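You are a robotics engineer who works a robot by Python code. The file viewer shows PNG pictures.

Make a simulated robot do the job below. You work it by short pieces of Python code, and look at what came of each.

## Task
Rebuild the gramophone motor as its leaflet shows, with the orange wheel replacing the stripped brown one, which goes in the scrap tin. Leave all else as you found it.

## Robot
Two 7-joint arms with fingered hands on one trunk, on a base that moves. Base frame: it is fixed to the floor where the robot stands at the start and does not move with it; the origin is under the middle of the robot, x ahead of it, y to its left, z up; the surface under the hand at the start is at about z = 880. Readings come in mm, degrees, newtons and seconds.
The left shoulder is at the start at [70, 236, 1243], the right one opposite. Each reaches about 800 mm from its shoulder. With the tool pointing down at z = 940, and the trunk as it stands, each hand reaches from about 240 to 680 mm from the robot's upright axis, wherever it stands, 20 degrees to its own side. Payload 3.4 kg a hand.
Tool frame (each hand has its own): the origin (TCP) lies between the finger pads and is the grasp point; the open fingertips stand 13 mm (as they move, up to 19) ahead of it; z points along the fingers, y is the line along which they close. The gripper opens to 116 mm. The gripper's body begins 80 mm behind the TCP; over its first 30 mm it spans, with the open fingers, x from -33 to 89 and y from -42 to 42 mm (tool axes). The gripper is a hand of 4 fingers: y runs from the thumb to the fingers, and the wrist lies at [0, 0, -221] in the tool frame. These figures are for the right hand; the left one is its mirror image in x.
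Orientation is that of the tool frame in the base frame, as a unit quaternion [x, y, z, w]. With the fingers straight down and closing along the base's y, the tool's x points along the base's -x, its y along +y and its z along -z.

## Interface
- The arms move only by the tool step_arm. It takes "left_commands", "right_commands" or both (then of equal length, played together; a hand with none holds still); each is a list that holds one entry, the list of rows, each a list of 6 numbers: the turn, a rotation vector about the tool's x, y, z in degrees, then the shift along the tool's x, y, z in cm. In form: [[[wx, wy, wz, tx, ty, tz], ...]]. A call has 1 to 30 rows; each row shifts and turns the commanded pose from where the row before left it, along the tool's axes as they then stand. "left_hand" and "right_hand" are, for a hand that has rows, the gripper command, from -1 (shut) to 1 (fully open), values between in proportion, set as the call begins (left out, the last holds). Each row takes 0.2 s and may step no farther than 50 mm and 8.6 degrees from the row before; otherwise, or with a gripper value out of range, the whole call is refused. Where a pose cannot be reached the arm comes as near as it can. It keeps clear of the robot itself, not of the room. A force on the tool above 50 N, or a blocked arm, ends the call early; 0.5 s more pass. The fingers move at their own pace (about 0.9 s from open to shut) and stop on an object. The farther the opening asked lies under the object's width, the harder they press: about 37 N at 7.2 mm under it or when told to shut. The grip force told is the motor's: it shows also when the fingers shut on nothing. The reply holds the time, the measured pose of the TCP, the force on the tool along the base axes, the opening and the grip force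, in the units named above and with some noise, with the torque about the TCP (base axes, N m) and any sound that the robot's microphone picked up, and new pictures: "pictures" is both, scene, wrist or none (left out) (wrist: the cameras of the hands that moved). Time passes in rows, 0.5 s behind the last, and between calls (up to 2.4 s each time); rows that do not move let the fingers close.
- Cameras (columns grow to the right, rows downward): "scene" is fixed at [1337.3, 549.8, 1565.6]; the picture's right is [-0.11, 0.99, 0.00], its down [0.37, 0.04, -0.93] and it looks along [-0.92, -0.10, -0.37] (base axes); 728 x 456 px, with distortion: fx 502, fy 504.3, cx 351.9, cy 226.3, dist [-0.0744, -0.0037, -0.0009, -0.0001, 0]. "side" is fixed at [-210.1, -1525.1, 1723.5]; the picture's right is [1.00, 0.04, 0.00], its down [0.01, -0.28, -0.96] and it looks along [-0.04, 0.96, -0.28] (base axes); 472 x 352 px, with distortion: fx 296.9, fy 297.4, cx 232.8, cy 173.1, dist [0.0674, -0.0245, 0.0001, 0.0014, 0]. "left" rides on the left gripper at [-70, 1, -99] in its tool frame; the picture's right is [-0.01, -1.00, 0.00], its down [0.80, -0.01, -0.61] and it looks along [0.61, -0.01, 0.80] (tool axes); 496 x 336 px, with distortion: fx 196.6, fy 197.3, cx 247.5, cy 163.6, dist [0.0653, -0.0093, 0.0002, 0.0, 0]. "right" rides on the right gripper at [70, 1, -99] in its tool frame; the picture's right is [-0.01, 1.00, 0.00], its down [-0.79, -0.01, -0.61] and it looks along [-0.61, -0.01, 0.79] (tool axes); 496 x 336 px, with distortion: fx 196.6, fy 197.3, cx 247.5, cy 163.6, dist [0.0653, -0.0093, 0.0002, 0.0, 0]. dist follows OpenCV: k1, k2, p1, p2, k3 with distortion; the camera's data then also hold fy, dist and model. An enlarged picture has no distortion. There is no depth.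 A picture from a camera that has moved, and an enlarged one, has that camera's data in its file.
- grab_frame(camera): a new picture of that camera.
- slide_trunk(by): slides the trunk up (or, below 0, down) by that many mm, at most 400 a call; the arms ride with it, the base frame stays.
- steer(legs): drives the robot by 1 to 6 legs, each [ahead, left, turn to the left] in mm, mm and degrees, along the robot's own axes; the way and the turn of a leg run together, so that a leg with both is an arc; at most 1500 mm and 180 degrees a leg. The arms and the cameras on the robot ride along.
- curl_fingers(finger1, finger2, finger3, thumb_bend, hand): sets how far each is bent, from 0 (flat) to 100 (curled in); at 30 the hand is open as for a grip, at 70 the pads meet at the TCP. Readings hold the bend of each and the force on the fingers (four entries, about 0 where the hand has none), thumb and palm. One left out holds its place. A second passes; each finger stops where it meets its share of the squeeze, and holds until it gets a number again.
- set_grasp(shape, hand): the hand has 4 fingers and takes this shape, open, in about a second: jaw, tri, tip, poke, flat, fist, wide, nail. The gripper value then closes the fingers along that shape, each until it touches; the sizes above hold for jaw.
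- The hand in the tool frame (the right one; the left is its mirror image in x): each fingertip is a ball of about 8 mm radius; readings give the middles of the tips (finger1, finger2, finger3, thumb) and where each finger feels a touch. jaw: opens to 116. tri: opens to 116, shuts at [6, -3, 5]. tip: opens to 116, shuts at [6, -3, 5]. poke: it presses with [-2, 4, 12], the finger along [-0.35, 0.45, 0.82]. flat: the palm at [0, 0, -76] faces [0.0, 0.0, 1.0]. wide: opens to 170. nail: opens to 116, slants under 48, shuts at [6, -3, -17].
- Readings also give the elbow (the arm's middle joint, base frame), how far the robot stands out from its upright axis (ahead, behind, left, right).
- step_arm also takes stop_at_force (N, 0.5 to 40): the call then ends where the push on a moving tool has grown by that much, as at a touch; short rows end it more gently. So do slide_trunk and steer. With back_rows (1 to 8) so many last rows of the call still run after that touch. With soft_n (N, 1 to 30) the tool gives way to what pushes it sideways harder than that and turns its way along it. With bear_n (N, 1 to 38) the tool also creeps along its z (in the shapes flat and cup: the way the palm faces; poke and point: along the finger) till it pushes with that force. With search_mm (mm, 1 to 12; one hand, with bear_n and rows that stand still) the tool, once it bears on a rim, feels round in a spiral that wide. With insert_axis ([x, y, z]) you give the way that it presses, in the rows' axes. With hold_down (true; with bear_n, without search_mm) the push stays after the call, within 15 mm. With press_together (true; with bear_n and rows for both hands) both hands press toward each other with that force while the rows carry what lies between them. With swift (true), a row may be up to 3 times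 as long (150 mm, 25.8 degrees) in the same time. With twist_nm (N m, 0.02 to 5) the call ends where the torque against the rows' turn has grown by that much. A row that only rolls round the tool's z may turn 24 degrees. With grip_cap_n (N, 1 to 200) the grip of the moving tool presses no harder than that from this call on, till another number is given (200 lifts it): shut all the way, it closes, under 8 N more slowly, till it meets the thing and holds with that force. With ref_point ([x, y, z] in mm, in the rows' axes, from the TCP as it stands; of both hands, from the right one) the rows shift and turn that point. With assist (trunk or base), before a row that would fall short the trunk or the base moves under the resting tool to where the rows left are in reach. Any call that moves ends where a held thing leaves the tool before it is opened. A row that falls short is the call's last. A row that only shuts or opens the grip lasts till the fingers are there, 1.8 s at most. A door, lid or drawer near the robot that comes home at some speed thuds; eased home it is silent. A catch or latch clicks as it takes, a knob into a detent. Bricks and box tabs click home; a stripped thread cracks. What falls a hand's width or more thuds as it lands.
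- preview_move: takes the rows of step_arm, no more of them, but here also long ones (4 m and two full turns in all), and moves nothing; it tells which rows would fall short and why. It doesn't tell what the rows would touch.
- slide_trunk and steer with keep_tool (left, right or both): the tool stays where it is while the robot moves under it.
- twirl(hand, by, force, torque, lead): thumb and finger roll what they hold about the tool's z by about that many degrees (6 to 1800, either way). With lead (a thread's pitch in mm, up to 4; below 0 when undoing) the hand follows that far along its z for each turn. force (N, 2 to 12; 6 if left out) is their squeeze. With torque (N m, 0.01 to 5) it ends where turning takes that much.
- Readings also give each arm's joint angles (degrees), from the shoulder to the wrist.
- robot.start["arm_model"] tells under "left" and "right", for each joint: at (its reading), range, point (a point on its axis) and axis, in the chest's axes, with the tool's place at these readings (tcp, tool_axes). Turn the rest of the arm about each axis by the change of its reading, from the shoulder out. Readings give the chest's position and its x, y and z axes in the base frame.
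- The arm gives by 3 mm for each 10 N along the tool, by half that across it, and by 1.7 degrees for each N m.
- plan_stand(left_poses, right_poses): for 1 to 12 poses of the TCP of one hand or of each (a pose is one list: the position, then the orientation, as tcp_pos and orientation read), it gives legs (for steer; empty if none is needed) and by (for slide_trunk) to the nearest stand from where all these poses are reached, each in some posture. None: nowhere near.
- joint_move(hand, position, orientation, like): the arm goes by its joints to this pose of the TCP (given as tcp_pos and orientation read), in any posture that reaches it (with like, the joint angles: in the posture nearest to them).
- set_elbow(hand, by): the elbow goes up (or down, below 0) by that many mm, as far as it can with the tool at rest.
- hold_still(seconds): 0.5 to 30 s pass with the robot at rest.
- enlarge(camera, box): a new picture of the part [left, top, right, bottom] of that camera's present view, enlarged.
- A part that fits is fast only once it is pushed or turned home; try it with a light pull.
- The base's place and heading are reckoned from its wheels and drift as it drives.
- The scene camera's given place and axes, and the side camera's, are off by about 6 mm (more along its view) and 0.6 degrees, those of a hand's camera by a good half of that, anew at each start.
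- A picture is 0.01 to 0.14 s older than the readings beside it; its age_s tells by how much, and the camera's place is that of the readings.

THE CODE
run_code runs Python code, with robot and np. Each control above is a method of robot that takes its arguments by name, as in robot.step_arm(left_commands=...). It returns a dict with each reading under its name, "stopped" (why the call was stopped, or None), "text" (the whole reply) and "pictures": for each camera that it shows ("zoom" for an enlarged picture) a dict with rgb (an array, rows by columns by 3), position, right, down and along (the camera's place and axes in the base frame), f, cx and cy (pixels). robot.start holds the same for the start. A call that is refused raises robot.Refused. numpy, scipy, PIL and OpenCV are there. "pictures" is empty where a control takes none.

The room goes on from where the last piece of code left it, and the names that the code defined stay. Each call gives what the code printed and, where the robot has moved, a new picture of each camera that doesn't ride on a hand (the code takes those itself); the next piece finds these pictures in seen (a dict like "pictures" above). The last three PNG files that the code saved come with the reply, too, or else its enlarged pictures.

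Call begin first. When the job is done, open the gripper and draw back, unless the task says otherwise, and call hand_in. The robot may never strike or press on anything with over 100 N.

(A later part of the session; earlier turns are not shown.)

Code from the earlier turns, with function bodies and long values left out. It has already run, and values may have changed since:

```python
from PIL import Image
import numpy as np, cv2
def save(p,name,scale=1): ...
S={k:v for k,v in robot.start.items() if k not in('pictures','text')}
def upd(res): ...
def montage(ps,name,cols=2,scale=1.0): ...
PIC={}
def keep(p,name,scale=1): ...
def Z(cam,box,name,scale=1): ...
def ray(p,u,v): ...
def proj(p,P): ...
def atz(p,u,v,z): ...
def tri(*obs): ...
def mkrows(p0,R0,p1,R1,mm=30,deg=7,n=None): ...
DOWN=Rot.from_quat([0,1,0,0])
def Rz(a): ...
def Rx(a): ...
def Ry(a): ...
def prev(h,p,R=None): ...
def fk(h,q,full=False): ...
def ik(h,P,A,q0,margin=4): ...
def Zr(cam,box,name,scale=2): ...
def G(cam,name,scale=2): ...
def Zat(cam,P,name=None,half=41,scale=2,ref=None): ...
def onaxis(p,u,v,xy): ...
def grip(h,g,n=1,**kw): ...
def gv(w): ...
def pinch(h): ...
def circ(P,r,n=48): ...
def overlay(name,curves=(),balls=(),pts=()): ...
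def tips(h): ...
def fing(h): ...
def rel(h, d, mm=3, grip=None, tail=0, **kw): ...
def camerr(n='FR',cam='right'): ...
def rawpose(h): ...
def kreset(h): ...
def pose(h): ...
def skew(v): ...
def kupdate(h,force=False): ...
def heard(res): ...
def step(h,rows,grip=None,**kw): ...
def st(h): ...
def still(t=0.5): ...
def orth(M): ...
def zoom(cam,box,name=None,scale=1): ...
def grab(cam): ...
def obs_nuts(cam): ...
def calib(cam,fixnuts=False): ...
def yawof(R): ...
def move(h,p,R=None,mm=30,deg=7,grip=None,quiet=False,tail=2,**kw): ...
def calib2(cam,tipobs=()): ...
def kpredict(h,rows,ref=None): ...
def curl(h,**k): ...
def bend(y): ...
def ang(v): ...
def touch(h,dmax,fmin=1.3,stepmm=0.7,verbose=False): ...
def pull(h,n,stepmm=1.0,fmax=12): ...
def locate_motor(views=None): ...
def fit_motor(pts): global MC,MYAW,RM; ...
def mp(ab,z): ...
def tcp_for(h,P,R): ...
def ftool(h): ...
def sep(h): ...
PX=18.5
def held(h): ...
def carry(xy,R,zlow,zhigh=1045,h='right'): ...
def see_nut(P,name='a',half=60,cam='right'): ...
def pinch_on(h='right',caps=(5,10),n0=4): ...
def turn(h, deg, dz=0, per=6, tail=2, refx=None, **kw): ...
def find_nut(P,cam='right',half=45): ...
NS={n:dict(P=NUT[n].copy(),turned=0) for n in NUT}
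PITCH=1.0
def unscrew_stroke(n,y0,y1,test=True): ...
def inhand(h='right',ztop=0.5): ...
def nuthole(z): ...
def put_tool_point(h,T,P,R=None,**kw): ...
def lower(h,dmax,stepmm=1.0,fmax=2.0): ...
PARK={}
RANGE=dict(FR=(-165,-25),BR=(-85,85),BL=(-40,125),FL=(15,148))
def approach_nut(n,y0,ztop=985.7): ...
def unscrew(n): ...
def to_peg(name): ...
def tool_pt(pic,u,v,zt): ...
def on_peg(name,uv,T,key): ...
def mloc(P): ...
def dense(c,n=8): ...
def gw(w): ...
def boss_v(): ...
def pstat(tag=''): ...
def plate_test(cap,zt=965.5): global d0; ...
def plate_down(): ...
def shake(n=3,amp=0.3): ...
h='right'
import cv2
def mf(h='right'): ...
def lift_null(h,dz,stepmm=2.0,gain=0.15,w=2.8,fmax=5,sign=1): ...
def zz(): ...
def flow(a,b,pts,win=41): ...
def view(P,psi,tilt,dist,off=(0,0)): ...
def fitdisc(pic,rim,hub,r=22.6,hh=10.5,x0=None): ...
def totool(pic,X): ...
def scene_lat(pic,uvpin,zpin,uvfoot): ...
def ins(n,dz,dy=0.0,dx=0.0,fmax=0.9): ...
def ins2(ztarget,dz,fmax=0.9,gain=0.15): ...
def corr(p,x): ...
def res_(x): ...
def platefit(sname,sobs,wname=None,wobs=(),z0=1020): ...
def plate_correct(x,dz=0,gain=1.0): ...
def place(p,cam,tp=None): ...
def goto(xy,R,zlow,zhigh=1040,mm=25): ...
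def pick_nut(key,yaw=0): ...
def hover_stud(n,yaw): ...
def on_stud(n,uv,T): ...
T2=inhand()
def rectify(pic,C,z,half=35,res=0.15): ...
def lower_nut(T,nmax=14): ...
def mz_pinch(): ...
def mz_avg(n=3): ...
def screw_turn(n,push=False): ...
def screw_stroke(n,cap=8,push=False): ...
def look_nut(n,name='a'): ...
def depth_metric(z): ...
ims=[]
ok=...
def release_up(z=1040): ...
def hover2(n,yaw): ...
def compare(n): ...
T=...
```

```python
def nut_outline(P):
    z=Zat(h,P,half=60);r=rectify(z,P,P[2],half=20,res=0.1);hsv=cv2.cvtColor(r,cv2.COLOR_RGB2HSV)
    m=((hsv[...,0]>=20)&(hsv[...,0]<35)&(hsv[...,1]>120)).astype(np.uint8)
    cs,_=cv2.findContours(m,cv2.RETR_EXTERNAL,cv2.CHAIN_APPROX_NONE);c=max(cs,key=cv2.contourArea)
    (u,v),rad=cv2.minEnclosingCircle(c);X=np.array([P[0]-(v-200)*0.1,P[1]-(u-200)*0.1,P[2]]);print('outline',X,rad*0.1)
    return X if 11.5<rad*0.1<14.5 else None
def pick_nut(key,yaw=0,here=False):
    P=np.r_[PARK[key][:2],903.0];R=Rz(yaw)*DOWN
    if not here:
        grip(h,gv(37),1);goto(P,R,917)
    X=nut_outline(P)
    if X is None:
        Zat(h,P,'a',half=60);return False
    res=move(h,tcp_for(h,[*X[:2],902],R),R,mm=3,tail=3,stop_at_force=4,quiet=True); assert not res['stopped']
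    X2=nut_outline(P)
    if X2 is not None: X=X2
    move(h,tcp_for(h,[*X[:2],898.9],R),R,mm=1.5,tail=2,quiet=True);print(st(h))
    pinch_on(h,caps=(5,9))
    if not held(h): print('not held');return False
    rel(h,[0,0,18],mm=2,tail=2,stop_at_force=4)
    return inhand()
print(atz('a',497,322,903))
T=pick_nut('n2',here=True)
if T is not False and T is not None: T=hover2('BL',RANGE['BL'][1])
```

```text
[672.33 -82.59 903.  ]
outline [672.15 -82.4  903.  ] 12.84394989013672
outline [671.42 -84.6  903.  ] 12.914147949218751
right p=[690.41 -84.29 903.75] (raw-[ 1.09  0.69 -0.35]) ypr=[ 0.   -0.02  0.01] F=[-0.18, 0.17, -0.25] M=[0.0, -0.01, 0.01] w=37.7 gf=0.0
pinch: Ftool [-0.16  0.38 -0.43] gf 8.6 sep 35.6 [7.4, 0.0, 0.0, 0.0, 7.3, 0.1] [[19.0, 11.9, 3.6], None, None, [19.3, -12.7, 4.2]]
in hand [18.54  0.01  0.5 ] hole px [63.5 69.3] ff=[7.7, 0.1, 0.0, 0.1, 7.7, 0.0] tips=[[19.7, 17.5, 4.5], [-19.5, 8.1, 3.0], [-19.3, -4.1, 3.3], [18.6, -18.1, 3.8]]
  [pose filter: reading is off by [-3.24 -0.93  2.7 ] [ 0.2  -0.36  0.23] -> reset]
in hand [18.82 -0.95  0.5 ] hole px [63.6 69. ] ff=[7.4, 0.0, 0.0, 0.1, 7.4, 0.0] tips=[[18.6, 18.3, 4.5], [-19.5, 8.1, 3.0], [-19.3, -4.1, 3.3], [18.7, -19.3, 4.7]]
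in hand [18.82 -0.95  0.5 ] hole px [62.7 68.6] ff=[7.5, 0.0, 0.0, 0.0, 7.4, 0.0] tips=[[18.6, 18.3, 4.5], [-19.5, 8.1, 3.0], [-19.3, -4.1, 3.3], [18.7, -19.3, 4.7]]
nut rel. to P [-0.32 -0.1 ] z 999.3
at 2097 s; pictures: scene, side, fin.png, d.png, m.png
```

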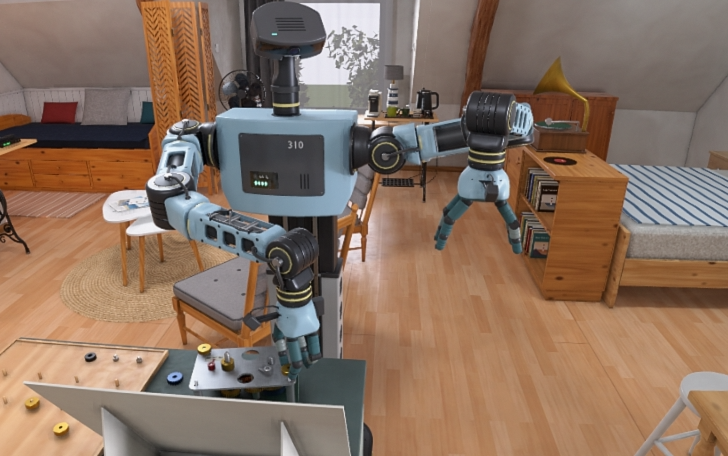

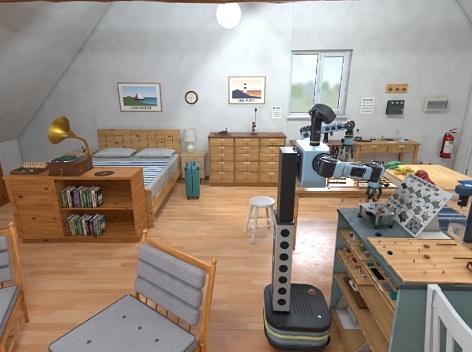

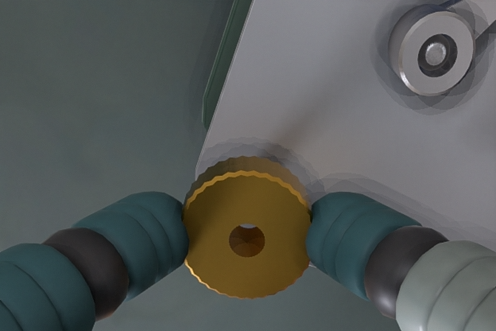

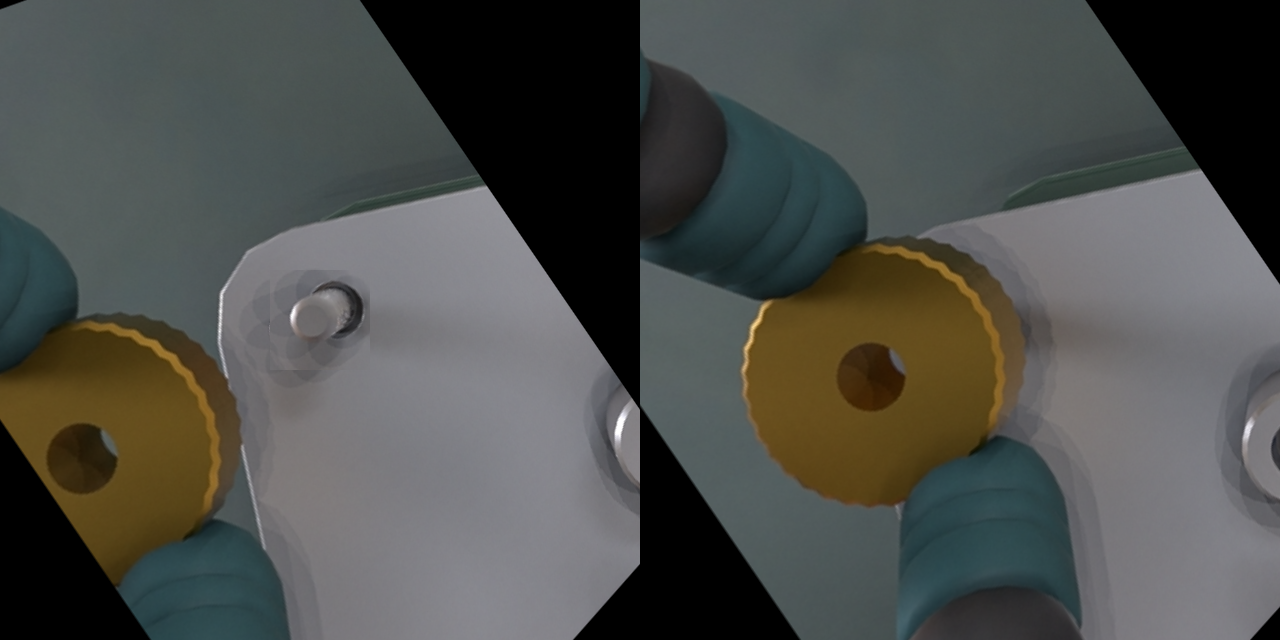

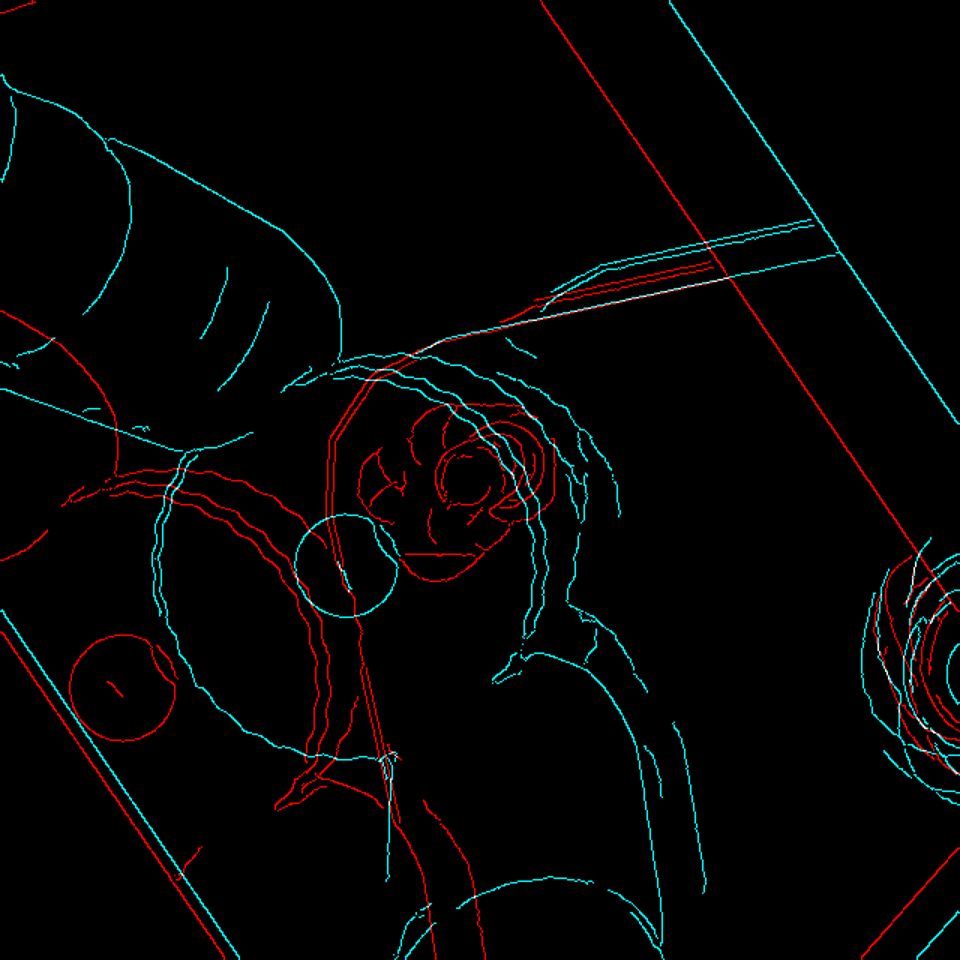

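```python
def screw_home(n,T,maxon=2100):
    NS[n]['P'][:2]=(pose(h)[0]+pose(h)[1].apply(T))[:2];NS[n]['on']=0
    ok=screw_turn(n,push=True);ims=[];hi=0
    while ok and NS[n]['on']<maxon:
        ok=screw_stroke(n,cap=9,push=NS[n]['on']<400)
        z=Zat(h,[*NS[n]['P'][:2],987],half=30);ims.append(z['rgb'][95:235,178:318])
        if NS[n]['on']>1300 and mz_avg(4)>0.072: hi+=1
        if hi>=2: break
    Image.fromarray(np.hstack(ims)).save('m.png');return ok
rel(h,[0.3,1.2,0],tail=3)
z=lower_nut(T)
if z<991: screw_home('BL',T)
```

```text
(998.8, [0.2, 0.0, -0.1])
(997.9, [-0.2, 0.2, -0.4])
(996.7, [0.1, 0.1, -0.2])
(995.5, [0.2, 0.1, -0.4])
(994.4, [0.6, -0.1, -0.5])
(993.2, [0.1, -0.6, -0.1])
(992.3, [0.4, -0.3, -0.3])
(991.0, [0.2, -1.0, -0.3])
(990.0, [1.1, -1.6, -0.9])
(989.0, [1.6, -1.4, 1.0])
(988.2, [2.1, -0.6, 3.3])
BL 165 [([-0.1, 2.0, 1.0], np.float64(0.045)), ([-0.4, -0.3, 2.0], np.float64(0.037)), ([1.8, 0.8, 1.6], np.float64(0.022))] Mz 0.009 z 988.0 [8.5, 0.0, 0.1, 0.0, 7.7, 0.1]
BL 330 [([-3.0, 0.2, 1.6], np.float64(0.044)), ([-1.2, 2.9, 0.1], np.float64(0.048)), ([1.7, 2.3, 1.3], np.float64(0.023))] Mz 0.018 z 988.8 [9.7, 0.1, 0.0, 0.0, 6.5, 0.1]
BL 495 [([0.7, -0.7, -0.2], np.float64(0.043)), ([0.1, 1.8, 1.4], np.float64(0.011)), ([0.1, -1.5, 0.8], np.float64(0.04))] Mz 0.031 z 987.6 [7.2, 0.0, 0.0, 0.0, 8.2, 0.0]
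BL 660 [([-3.0, -0.5, 0.4], np.float64(0.019)), ([-1.9, 1.5, 0.2], np.float64(0.026)), ([-2.3, 1.8, 0.0], np.float64(0.029))] Mz 0.026 z 990.5 [8.5, 0.0, 0.0, 0.0, 8.6, 0.0]
BL 825 [([0.6, -0.5, 0.5], np.float64(0.066)), ([-0.0, -1.8, 0.1], np.float64(-0.002)), ([-0.4, -2.5, 0.2], np.float64(0.05))] Mz 0.04 z 988.3 [7.6, 0.0, 0.1, 0.1, 9.5, 0.0]
BL 990 [([-2.0, -1.2, 0.0], np.float64(0.027)), ([-1.4, 0.9, 0.4], np.float64(0.042)), ([-0.5, 0.2, -0.1], np.float64(0.027))] Mz 0.04 z 988.7 [3.5, 0.1, 0.0, 0.0, 3.6, 0.1]
BL 1155 [([1.4, -0.9, 1.2], np.float64(0.029)), ([-1.4, -4.5, 0.0], np.float64(0.026)), ([-1.9, -1.4, 1.0], np.float64(0.027))] Mz 0.02 z 987.3 [7.8, 0.0, 0.0, 0.1, 9.8, 0.0]
BL 1320 [([-0.4, -0.8, -0.4], np.float64(0.002)), ([-0.7, -0.1, -0.1], np.float64(0.041)), ([-0.4, 0.6, -0.1], np.float64(-0.007))] Mz 0.024 z 986.3 [7.3, 0.0, 0.0, 0.0, 6.1, 0.1]
BL 1485 [([-1.2, -1.8, 0.3], np.float64(0.049)), ([-2.9, -1.3, -0.2], np.float64(0.02)), ([-2.5, 1.3, -0.2], np.float64(0.029))] Mz 0.037 z 986.9 [8.0, 0.1, 0.0, 0.0, 8.7, 0.0]
BL 1650 [([1.8, 0.8, 0.3], np.float64(0.063)), ([5.5, 0.1, 0.3], np.float64(0.126)), ([1.2, -2.6, 0.8], np.float64(0.067))] Mz 0.071 z 986.4 [8.4, 0.0, 0.0, 0.0, 9.8, 0.0]
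BL 1815 [([-1.5, -1.1, -0.4], np.float64(0.108)), ([0.3, 2.1, 0.2], np.float64(0.026)), ([3.3, -0.3, 0.1], np.float64(0.095))] Mz 0.071 z 986.6 [9.1, 0.1, 0.0, 0.0, 8.2, 0.0]
BL 1980 [([1.1, 1.6, 0.3], np.float64(0.072)), ([1.1, 0.0, 0.0], np.float64(0.066)), ([-1.9, 2.3, 0.6], np.float64(0.14))] Mz 0.111 z 985.5 [9.4, 0.0, 0.0, 0.0, 6.4, 0.0]
at 2340 s; pictures: scene, side, a.png, m.png
```

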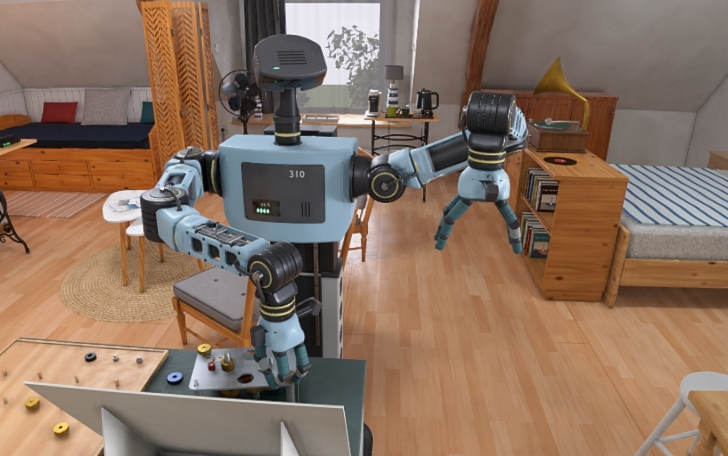

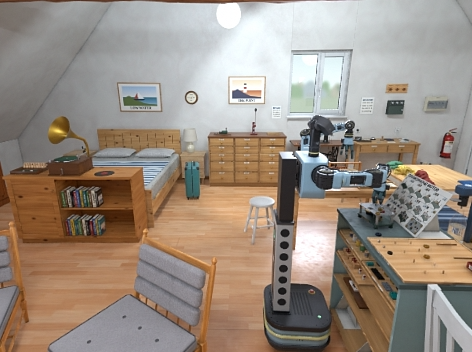

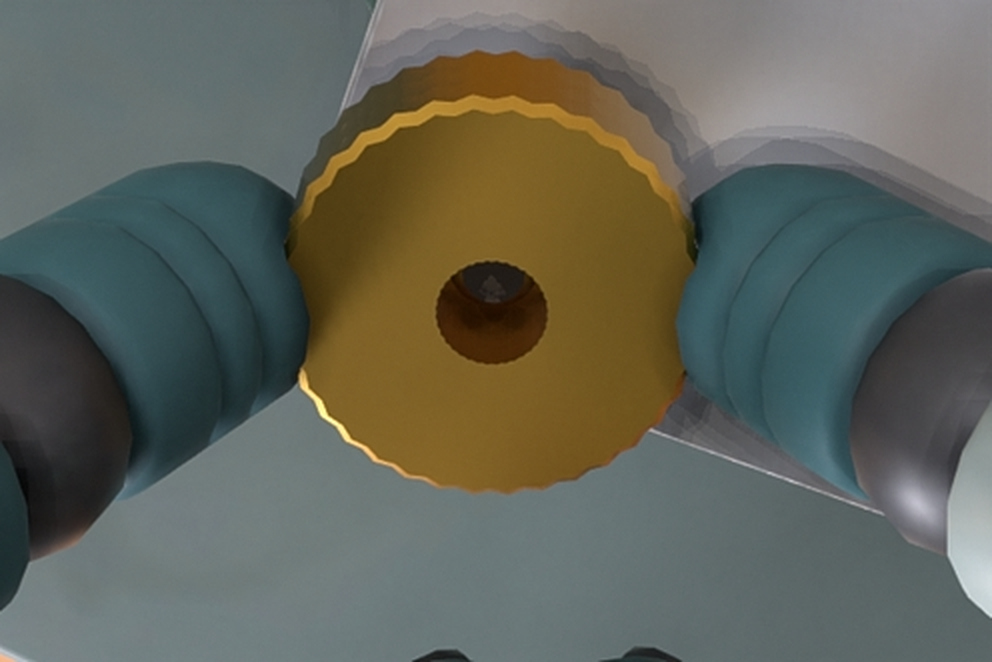

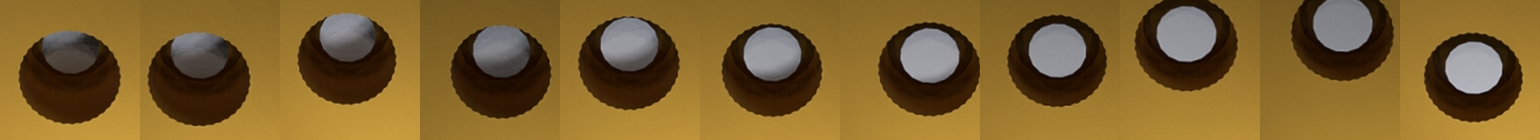

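```python
release_up();print(S['chest position'],S['right_joint angles'])
T=pick_nut('n3')
if T is not False and T is not None: T=hover2('BR',RANGE['BR'][1])
print(S['chest position'],S['right_joint angles'])
```

```text
[136.9, 270.4, 1231.9] [89.9, -5.7, -91.6, 57.7, 90.8, -88.5, 13.2]
outline [ 674.83 -144.31  903.  ] 12.756226348876954
outline [ 674.51 -144.58  903.  ] 12.766568756103517
right p=[ 693.32 -144.43  903.65] (raw-[ 0.68  0.33 -0.55]) ypr=[ 0.   -0.01  0.01] F=[0.11, 0.4, 0.36] M=[0.01, -0.01, 0.01] w=37.2 gf=0.0
pinch: Ftool [-0.01 -0.18 -0.41] gf 9.0 sep 35.6 [8.4, 0.1, 0.1, 0.0, 8.5, 0.0] [[17.8, 12.8, 4.2], None, None, [18.6, -12.3, 4.7]]
in hand [17.79  0.38  0.5 ] hole px [62.8 68.9] ff=[8.4, 0.0, 0.0, 0.0, 8.3, 0.1] tips=[[18.6, 17.6, 4.3], [-19.8, 6.2, 4.1], [-18.8, -5.8, 4.0], [19.2, -18.0, 4.1]]
in hand [17.75  0.36  0.5 ] hole px [61.8 67.9] ff=[8.4, 0.1, 0.0, 0.0, 8.2, 0.0] tips=[[18.6, 17.6, 4.3], [-19.8, 6.2, 4.1], [-18.8, -5.8, 4.0], [19.2, -18.0, 4.1]]
in hand [17.75  0.35  0.5 ] hole px [62.1 68.5] ff=[8.3, 0.0, 0.1, 0.1, 8.3, 0.1] tips=[[18.6, 17.6, 4.3], [-19.8, 6.2, 4.1], [-18.8, -5.8, 4.0], [19.2, -18.0, 4.1]]
nut rel. to P [0.46 0.78] z 1000.1
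[137.0, 272.8, 1276.1] [82.6, 18.0, -88.8, 75.3, 83.5, -86.9, -117.5]
at 2372 s; pictures: scene, side, fin.png, d.png, m.png
```

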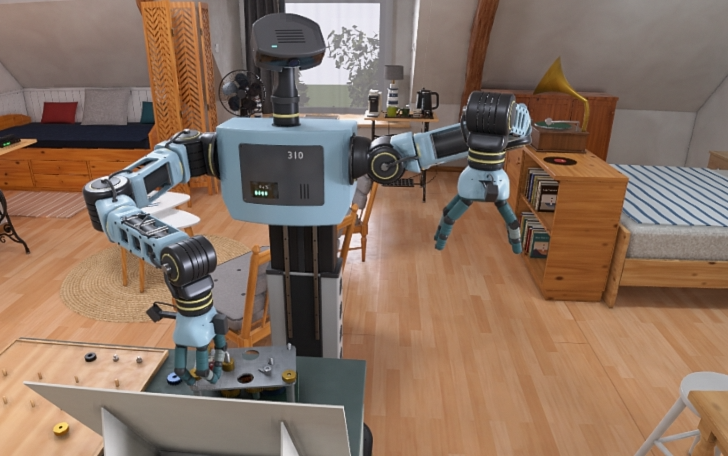

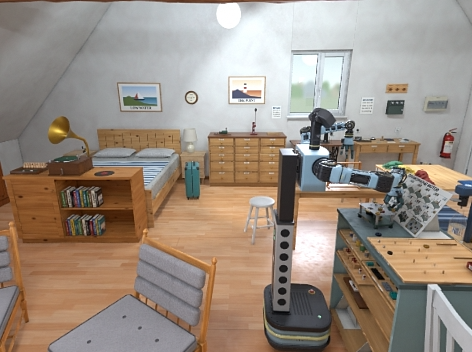

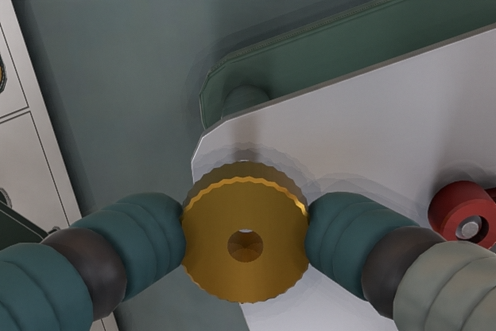

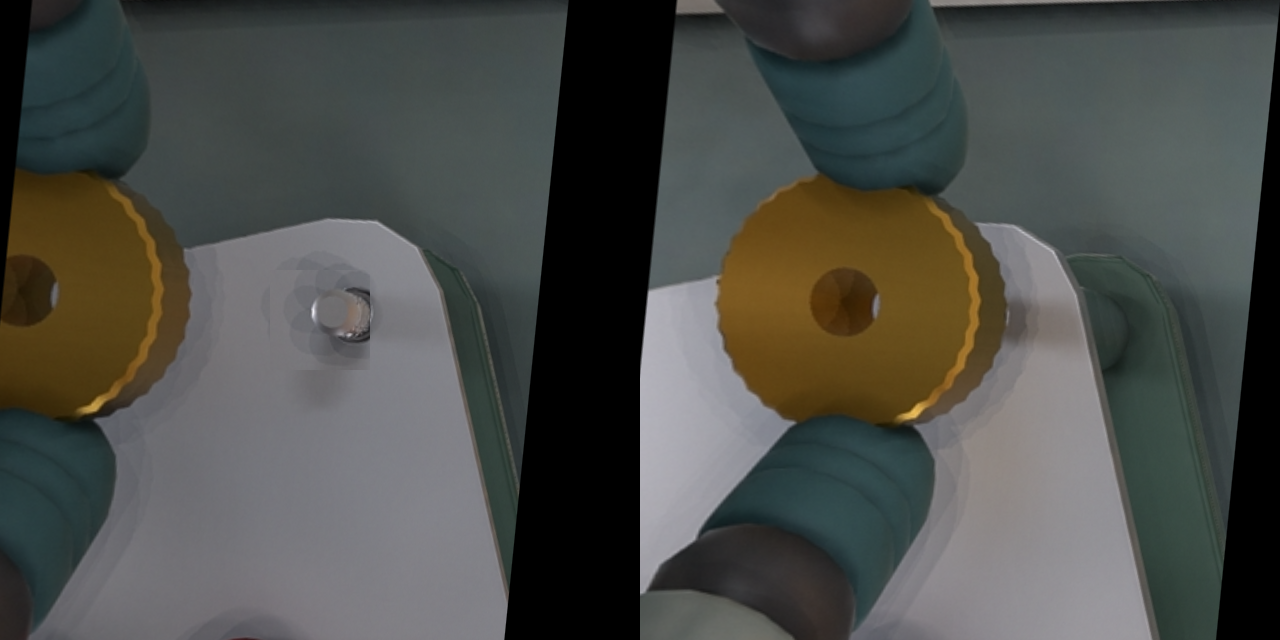

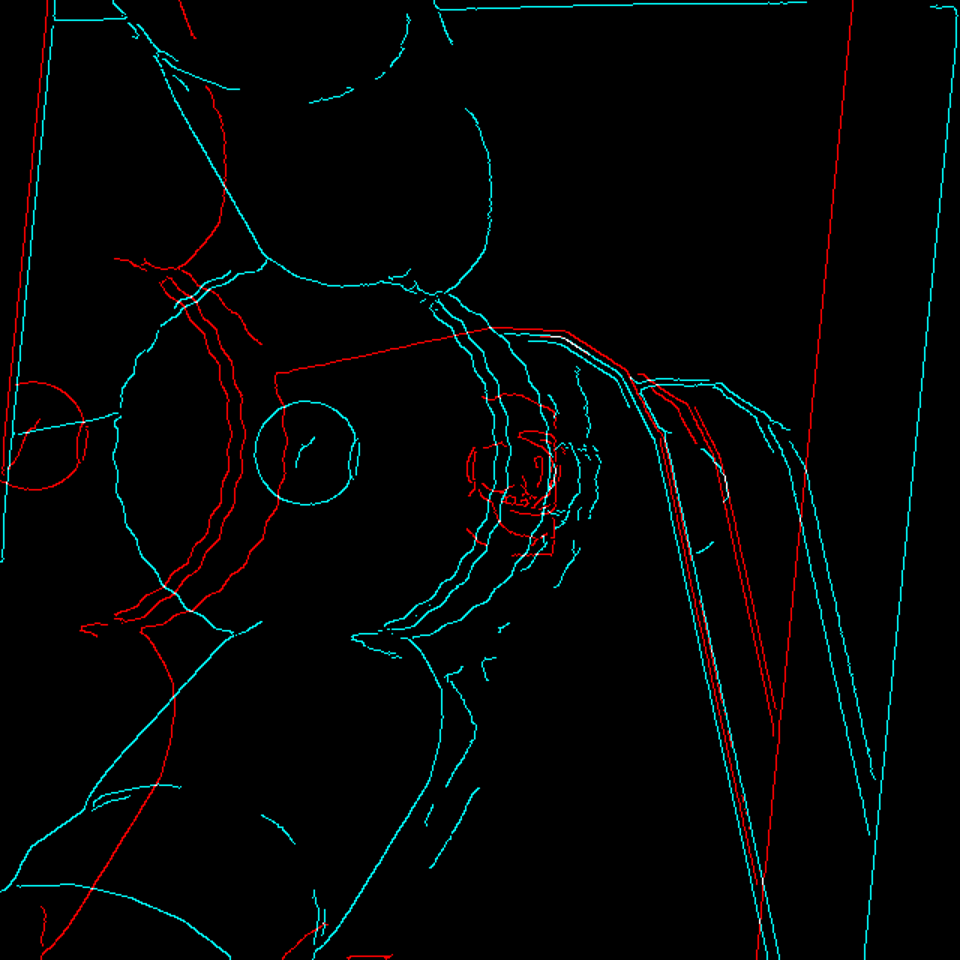

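```python
rel(h,[-0.1,-1.65,0],tail=3)
z=lower_nut(T,15)
if z<991: screw_home('BR',T)
```

```text
(999.2, [0.2, 0.2, -1.0])
(998.2, [0.0, 0.0, -0.4])
(997.5, [0.0, 0.1, -0.5])
(996.4, [0.2, 0.1, -0.4])
(995.3, [0.0, 0.2, -0.4])
(994.2, [0.2, 0.1, -0.6])
(993.4, [-0.2, -0.1, -0.4])
(992.5, [0.0, 0.3, -0.5])
(991.4, [-0.1, -0.0, -0.3])
(990.2, [0.7, -0.4, -0.4])
(989.2, [-0.2, -0.8, -0.7])
(988.2, [-0.6, -1.3, 0.8])
(987.4, [-0.8, -1.8, 3.0])
BR 170 [([-1.0, 0.6, 1.5], np.float64(0.038)), ([1.3, 1.5, 1.1], np.float64(-0.004)), ([0.6, 2.5, 0.7], np.float64(0.036))] Mz 0.006 z 987.9 [10.1, 0.0, 0.1, 0.0, 8.0, 0.0]
BR 340 [([0.5, 1.0, 0.2], np.float64(0.002)), ([-0.7, 1.1, 0.1], np.float64(0.051)), ([-1.1, 0.7, 0.4], np.float64(0.061))] Mz 0.036 z 988.2 [8.1, 0.0, 0.1, 0.0, 9.1, 0.0]
BR 510 [([-1.8, -0.7, -0.0], np.float64(0.015)), ([-0.9, 1.5, 0.7], np.float64(0.067)), ([-0.4, 1.0, 1.3], np.float64(0.034))] Mz 0.02 z 987.9 [9.0, 0.1, 0.0, 0.1, 9.7, 0.0]
BR 680 [([-0.6, 0.2, -0.2], np.float64(0.038)), ([-1.8, 1.5, -0.1], np.float64(-0.001)), ([0.4, 0.6, 0.1], np.float64(0.038))] Mz 0.036 z 989.9 [7.9, 0.0, 0.1, 0.0, 7.7, 0.1]
BR 850 [([-0.2, -2.0, 0.3], np.float64(0.008)), ([-1.8, -1.7, 0.0], np.float64(0.027)), ([-1.0, 1.4, -0.2], np.float64(0.043))] Mz 0.026 z 988.7 [7.6, 0.0, 0.1, 0.0, 8.3, 0.0]
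BR 1020 [([1.1, 2.1, 0.0], np.float64(0.034)), ([1.3, 1.8, 0.0], np.float64(0.011)), ([0.0, 1.0, -0.3], np.float64(0.082))] Mz 0.058 z 987.7 [7.7, 0.0, 0.1, 0.0, 8.4, 0.1]
BR 1190 [([-2.6, 0.9, 0.4], np.float64(0.027)), ([-1.7, 0.7, 0.3], np.float64(0.047)), ([0.7, 1.8, -0.2], np.float64(0.006))] Mz 0.023 z 987.4 [9.0, 0.1, 0.0, 0.0, 7.6, 0.0]
BR 1360 [([1.0, -1.0, -0.2], np.float64(0.006)), ([0.1, -0.3, 0.6], np.float64(0.017)), ([-0.4, 0.5, 1.4], np.float64(0.014))] Mz 0.005 z 987.4 [3.0, 0.0, 0.0, 0.1, 3.9, 0.0]
BR 1530 [([-0.8, -0.4, 0.2], np.float64(0.05)), ([-1.0, 0.3, 0.2], np.float64(0.066)), ([0.4, 0.9, 0.1], np.float64(0.039))] Mz 0.037 z 986.4 [8.5, 0.0, 0.0, 0.1, 7.6, 0.1]
BR 1700 [([-3.1, 0.7, -0.1], np.float64(0.029)), ([-0.8, 2.4, 0.1], np.float64(0.102)), ([1.4, 3.2, 0.3], np.float64(0.131))] Mz 0.113 z 986.2 [9.2, 0.0, 0.0, 0.0, 6.7, 0.1]
BR 1870 [([-2.1, 1.0, 0.2], np.float64(0.085)), ([1.0, 0.7, 0.6], np.float64(0.14)), ([1.2, 0.5, 0.5], np.float64(0.153))] Mz 0.153 z 986.5 [10.9, 0.0, 0.0, 0.0, 9.3, 0.0]
at 2601 s; pictures: scene, side, a.png, m.png
```

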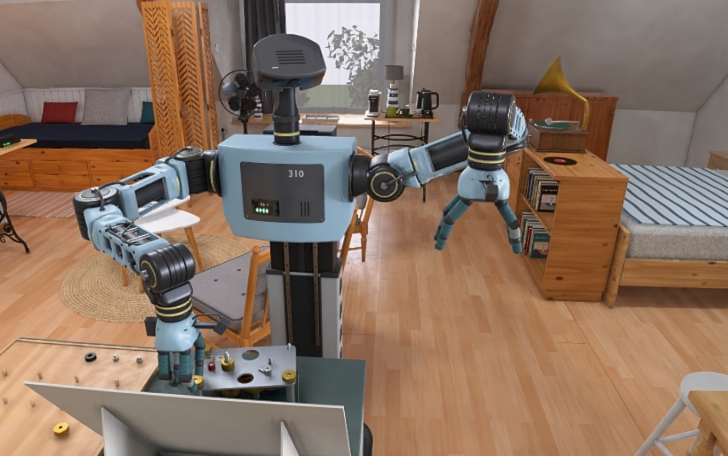

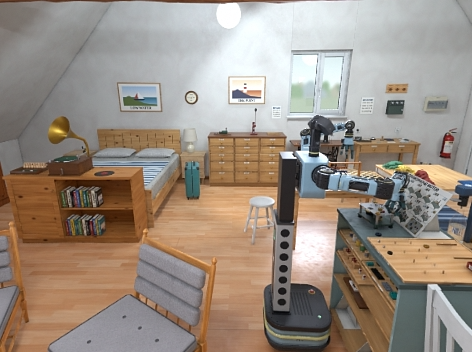

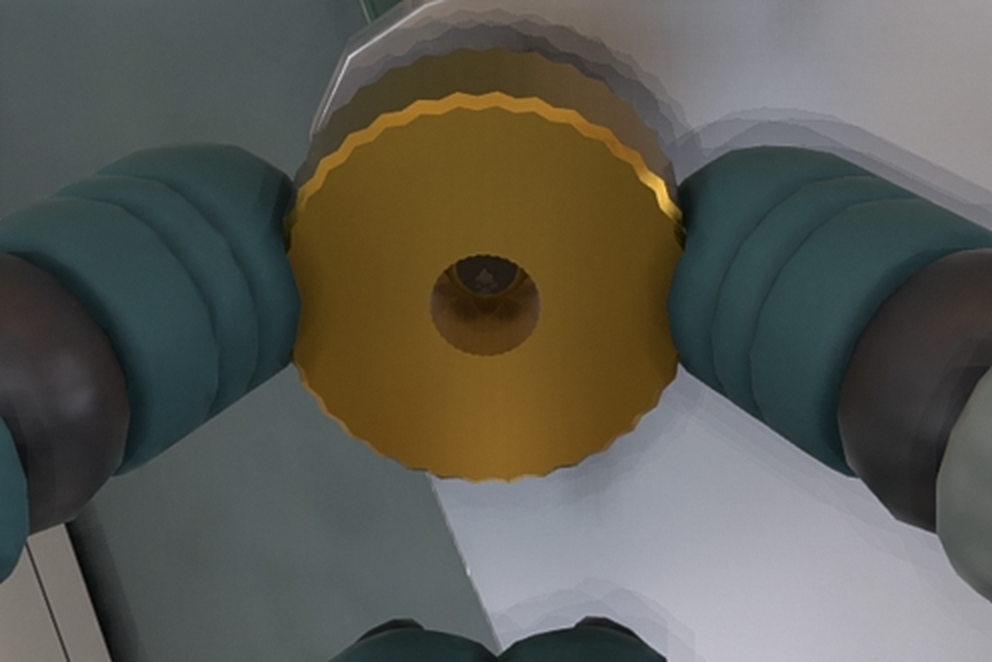

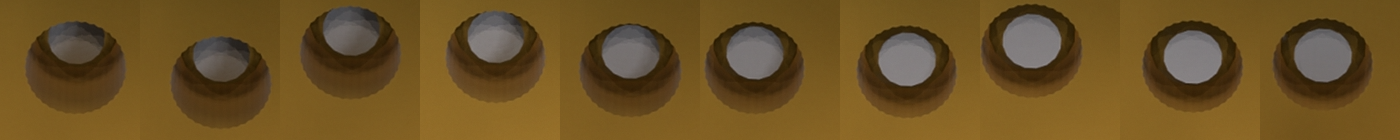

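```python
release_up();print(S['chest position'],S['right_joint angles'])
T=pick_nut('n4')
if T is not False and T is not None: T=hover2('FL',RANGE['FL'][1])
print(S['chest position'],S['right_joint angles'])
```

```text
[136.2, 270.4, 1233.0] [87.4, 25.5, -88.0, 81.7, 87.4, -90.1, 51.1]
outline [728.51 -43.81 903.  ] 12.822869873046876
outline [727.69 -43.41 903.  ] 12.741242980957033
right p=[746.5  -43.53 903.9 ] (raw-[ 0.7  -0.27 -0.  ]) ypr=[-0.   -0.02 -0.01] F=[-0.11, 0.08, -0.12] M=[0.01, 0.0, -0.01] w=37.3 gf=0.0
pinch: Ftool [-0.06 -0.15 -0.16] gf 9.6 sep 36.4 [7.2, 0.0, 0.0, 0.1, 7.2, 0.0] [[18.3, 12.4, 4.5], None, None, [19.6, -12.7, 4.7]]
in hand [18.04 -0.73  0.5 ] hole px [62.5 68.3] ff=[7.2, 0.1, 0.0, 0.1, 7.3, 0.0] tips=[[18.9, 17.8, 4.3], [-18.8, 7.4, 4.2], [-19.1, -3.4, 4.2], [18.9, -18.6, 3.8]]
no hole
Traceback (most recent call last):
  File "code160", line 4, in <module>
    if T is not False and T is not None: T=hover2('FL',RANGE['FL'][1])
                                           ~~~~~~^^^^^^^^^^^^^^^^^^^^^
  File "code155", line 10, in hover2
    put_tool_point(h,T,[P[0],P[1],999.5],mm=4,tail=4,quiet=True)
    ~~~~~~~~~~~~~~^^^^^^^^^^^^^^^^^^^^^^^^^^^^^^^^^^^^^^^^^^^^^^
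  File "code74", line 16, in put_tool_point
    return move(h,np.array(P,float)-R.apply(T),R,**kw)
                                    ~~~~~~~^^^
IndexError: tuple index out of range
at 2632 s; pictures: scene, side, st.png
```

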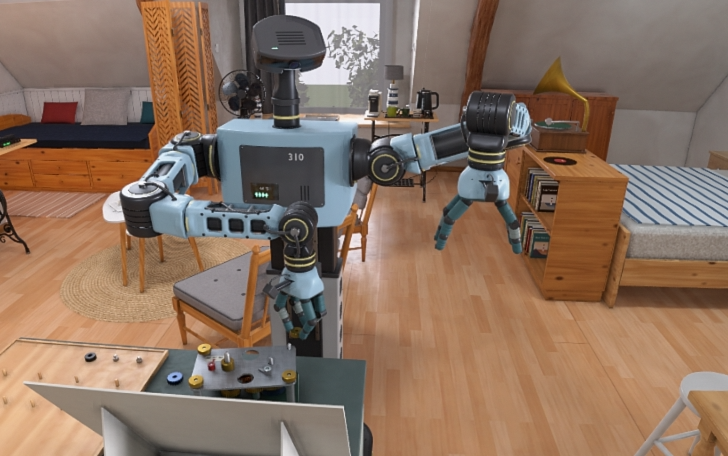

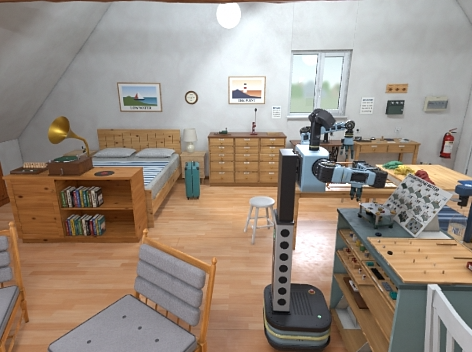

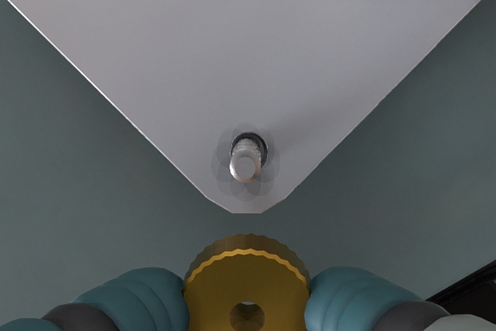

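```python
T=np.array([18.04,-0.73,0.5]);P=NS['FL']['P']
print('stud',atz('st',245,167,983),P)
put_tool_point(h,T,[P[0],P[1],999.5],mm=4,tail=4,quiet=True)
_inh=inhand
def inhand(h='right',ztop=0.5):
    t=_inh(h,ztop)
    return T if t is None else t
T=compare('FL')
Zat(h,pinch(h)+[0,0,4],'a',half=45)
```

```text
stud [528.99 340.96 983.  ] [528.46 341.18 985.7 ]
no hole
nut rel. to P [ 0.2  -0.37] z 999.4
at 2634 s; pictures: scene, side, d.png, m.png, a.png
```

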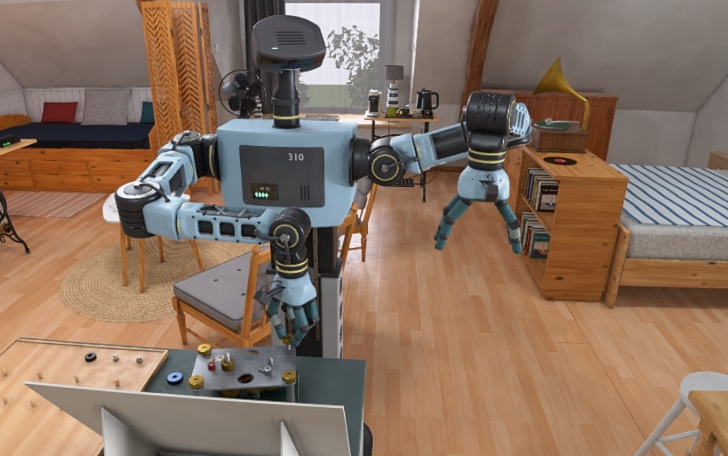

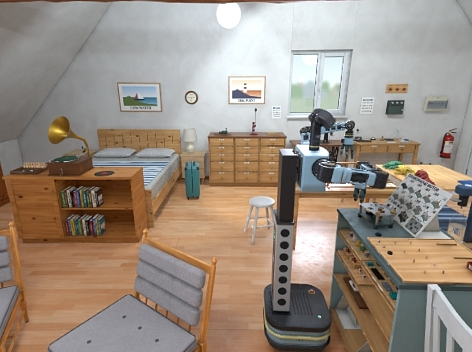

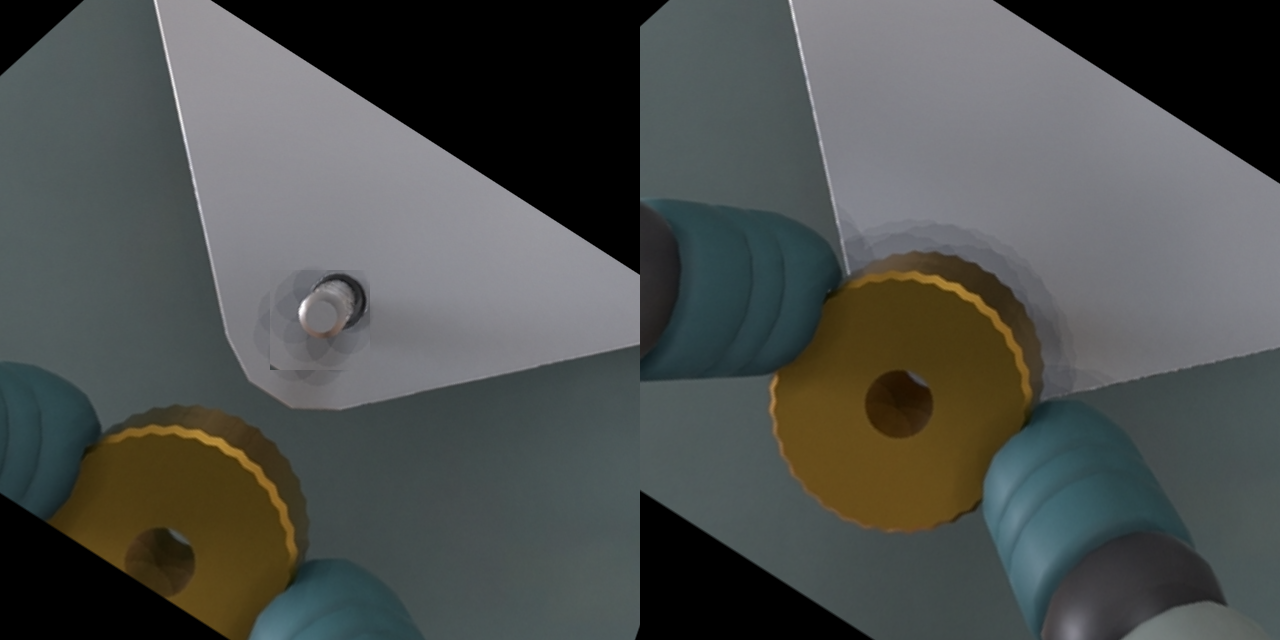

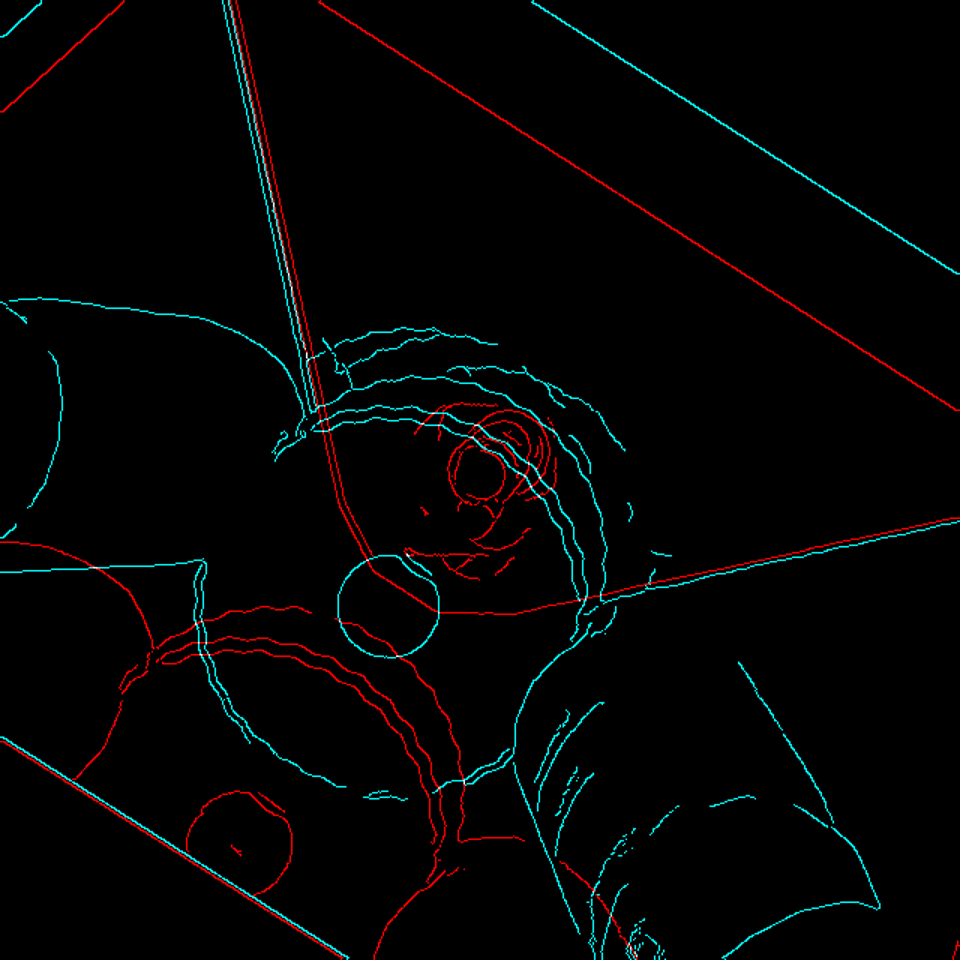

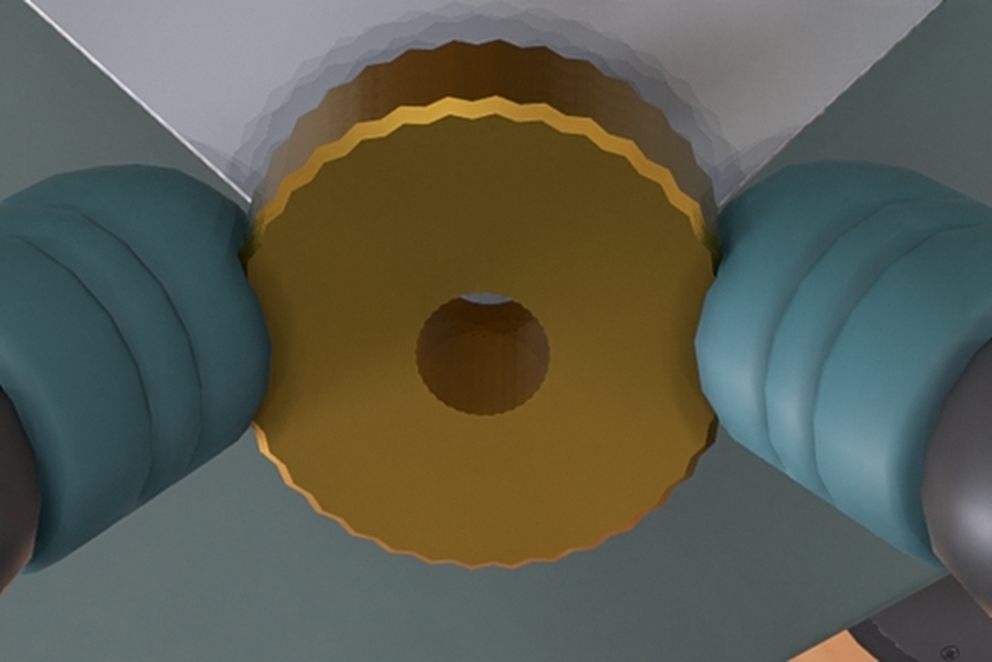

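```python
inhand=_inh
T=tool_pt('a',483,354,0.5);p,R=pose(h);N=p+R.apply(T);d=P[:2]+[0.3,0.6]-N[:2];print(T,d)
rel(h,[d[0],d[1],0],tail=3)
z=lower_nut(T,15)
if z<991: screw_home('FL',T)
```

```text
[17.93 -0.91  0.5 ] [0.1  0.76]
(997.9, [-0.2, 0.2, -0.3])
(996.9, [0.2, -0.0, -0.3])
(995.8, [-0.0, -0.0, -0.2])
(994.8, [-0.1, -0.0, -0.7])
(994.2, [-0.1, -0.8, -0.1])
(993.2, [0.1, -0.1, -0.4])
(992.0, [-0.2, 0.0, -0.2])
(991.0, [-0.0, -0.8, 0.1])
(990.1, [0.2, -2.1, -1.0])
(989.1, [0.4, -2.8, 0.2])
(988.0, [0.2, -1.9, 2.5])
FL 133 [([-1.0, 0.7, 1.8], np.float64(0.025)), ([-1.8, 2.2, 1.3], np.float64(0.049)), ([-1.1, 3.9, 0.1], np.float64(0.005))] Mz 0.018 z 989.0 [10.7, 0.0, 0.0, 0.0, 5.6, 0.0]
FL 266 [([1.6, 1.6, 0.3], np.float64(0.014)), ([1.0, -2.3, 0.1], np.float64(0.032)), ([-0.1, -0.6, -0.2], np.float64(0.009))] Mz 0.016 z 988.8 [7.6, 0.0, 0.1, 0.0, 8.4, 0.1]
FL 399 [([1.9, 0.7, 1.9], np.float64(0.053)), ([0.1, -1.5, 0.2], np.float64(0.014)), ([-0.9, 0.7, 1.6], np.float64(0.027))] Mz 0.026 z 988.3 [8.6, 0.0, 0.1, 0.0, 7.9, 0.1]
FL 532 [([-1.8, -1.3, -0.1], np.float64(0.027)), ([-0.7, 0.4, 0.1], np.float64(0.035)), ([-1.6, 0.6, 1.0], np.float64(0.027))] Mz 0.029 z 989.4 [8.7, 0.0, 0.0, 0.1, 8.0, 0.1]
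FL 665 [([-1.6, 0.8, -0.0], np.float64(-0.014)), ([-0.9, 1.3, 0.5], np.float64(-0.003)), ([1.1, 0.9, 0.1], np.float64(-0.009))] Mz 0.012 z 988.6 [8.7, 0.0, 0.0, 0.0, 8.2, 0.1]
FL 798 [([-0.7, 0.0, 1.4], np.float64(0.043)), ([-0.5, 1.6, 1.4], np.float64(0.024)), ([-0.1, 1.0, 1.1], np.float64(0.059))] Mz 0.041 z 987.2 [8.5, 0.0, 0.0, 0.1, 7.3, 0.1]
FL 931 [([-1.6, -1.3, 0.2], np.float64(-0.005)), ([-2.3, 0.2, -0.0], np.float64(-0.011)), ([-1.1, 1.2, 0.6], np.float64(-0.003))] Mz 0.026 z 988.3 [10.0, 0.0, 0.0, 0.1, 8.5, 0.0]
FL 1064 [([-0.5, -0.9, -0.1], np.float64(0.002)), ([0.9, -0.5, -0.4], np.float64(0.01)), ([1.3, -2.4, -0.1], np.float64(0.04))] Mz 0.018 z 987.9 [6.7, 0.0, 0.0, 0.0, 9.4, 0.1]
FL 1197 [([1.9, 1.6, 0.2], np.float64(0.008)), ([1.6, -1.6, 0.1], np.float64(0.031)), ([-0.7, -1.7, 0.1], np.float64(0.024))] Mz 0.028 z 988.2 [7.4, 0.0, 0.1, 0.0, 8.3, 0.0]
FL 1330 [([1.6, 0.2, 0.3], np.float64(0.02)), ([1.4, 0.1, 1.1], np.float64(-0.001)), ([1.7, -2.3, 0.3], np.float64(0.02))] Mz 0.04 z 986.7 [7.1, 0.1, 0.1, 0.0, 10.0, 0.0]
FL 1463 [([0.1, 0.3, -0.0], np.float64(0.018)), ([2.3, 0.6, -0.1], np.float64(0.079)), ([0.9, 1.2, -0.1], np.float64(0.007))] Mz 0.021 z 987.6 [7.6, 0.0, 0.0, 0.0, 6.8, 0.1]
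FL 1596 [([1.4, -0.1, -0.2], np.float64(0.026)), ([1.6, 0.3, 0.0], np.float64(0.087)), ([0.2, -0.3, 0.1], np.float64(0.134))] Mz 0.126 z 987.5 [8.5, 0.0, 0.1, 0.0, 8.6, 0.0]
FL 1729 [([1.1, 3.2, 0.2], np.float64(0.056)), ([2.1, 1.6, 0.4], np.float64(0.101)), ([3.2, 0.1, 0.7], np.float64(0.097))] Mz 0.096 z 985.7 [7.5, 0.0, 0.0, 0.0, 10.3, 0.0]
at 2873 s; pictures: scene, side, a.png, m.png
```

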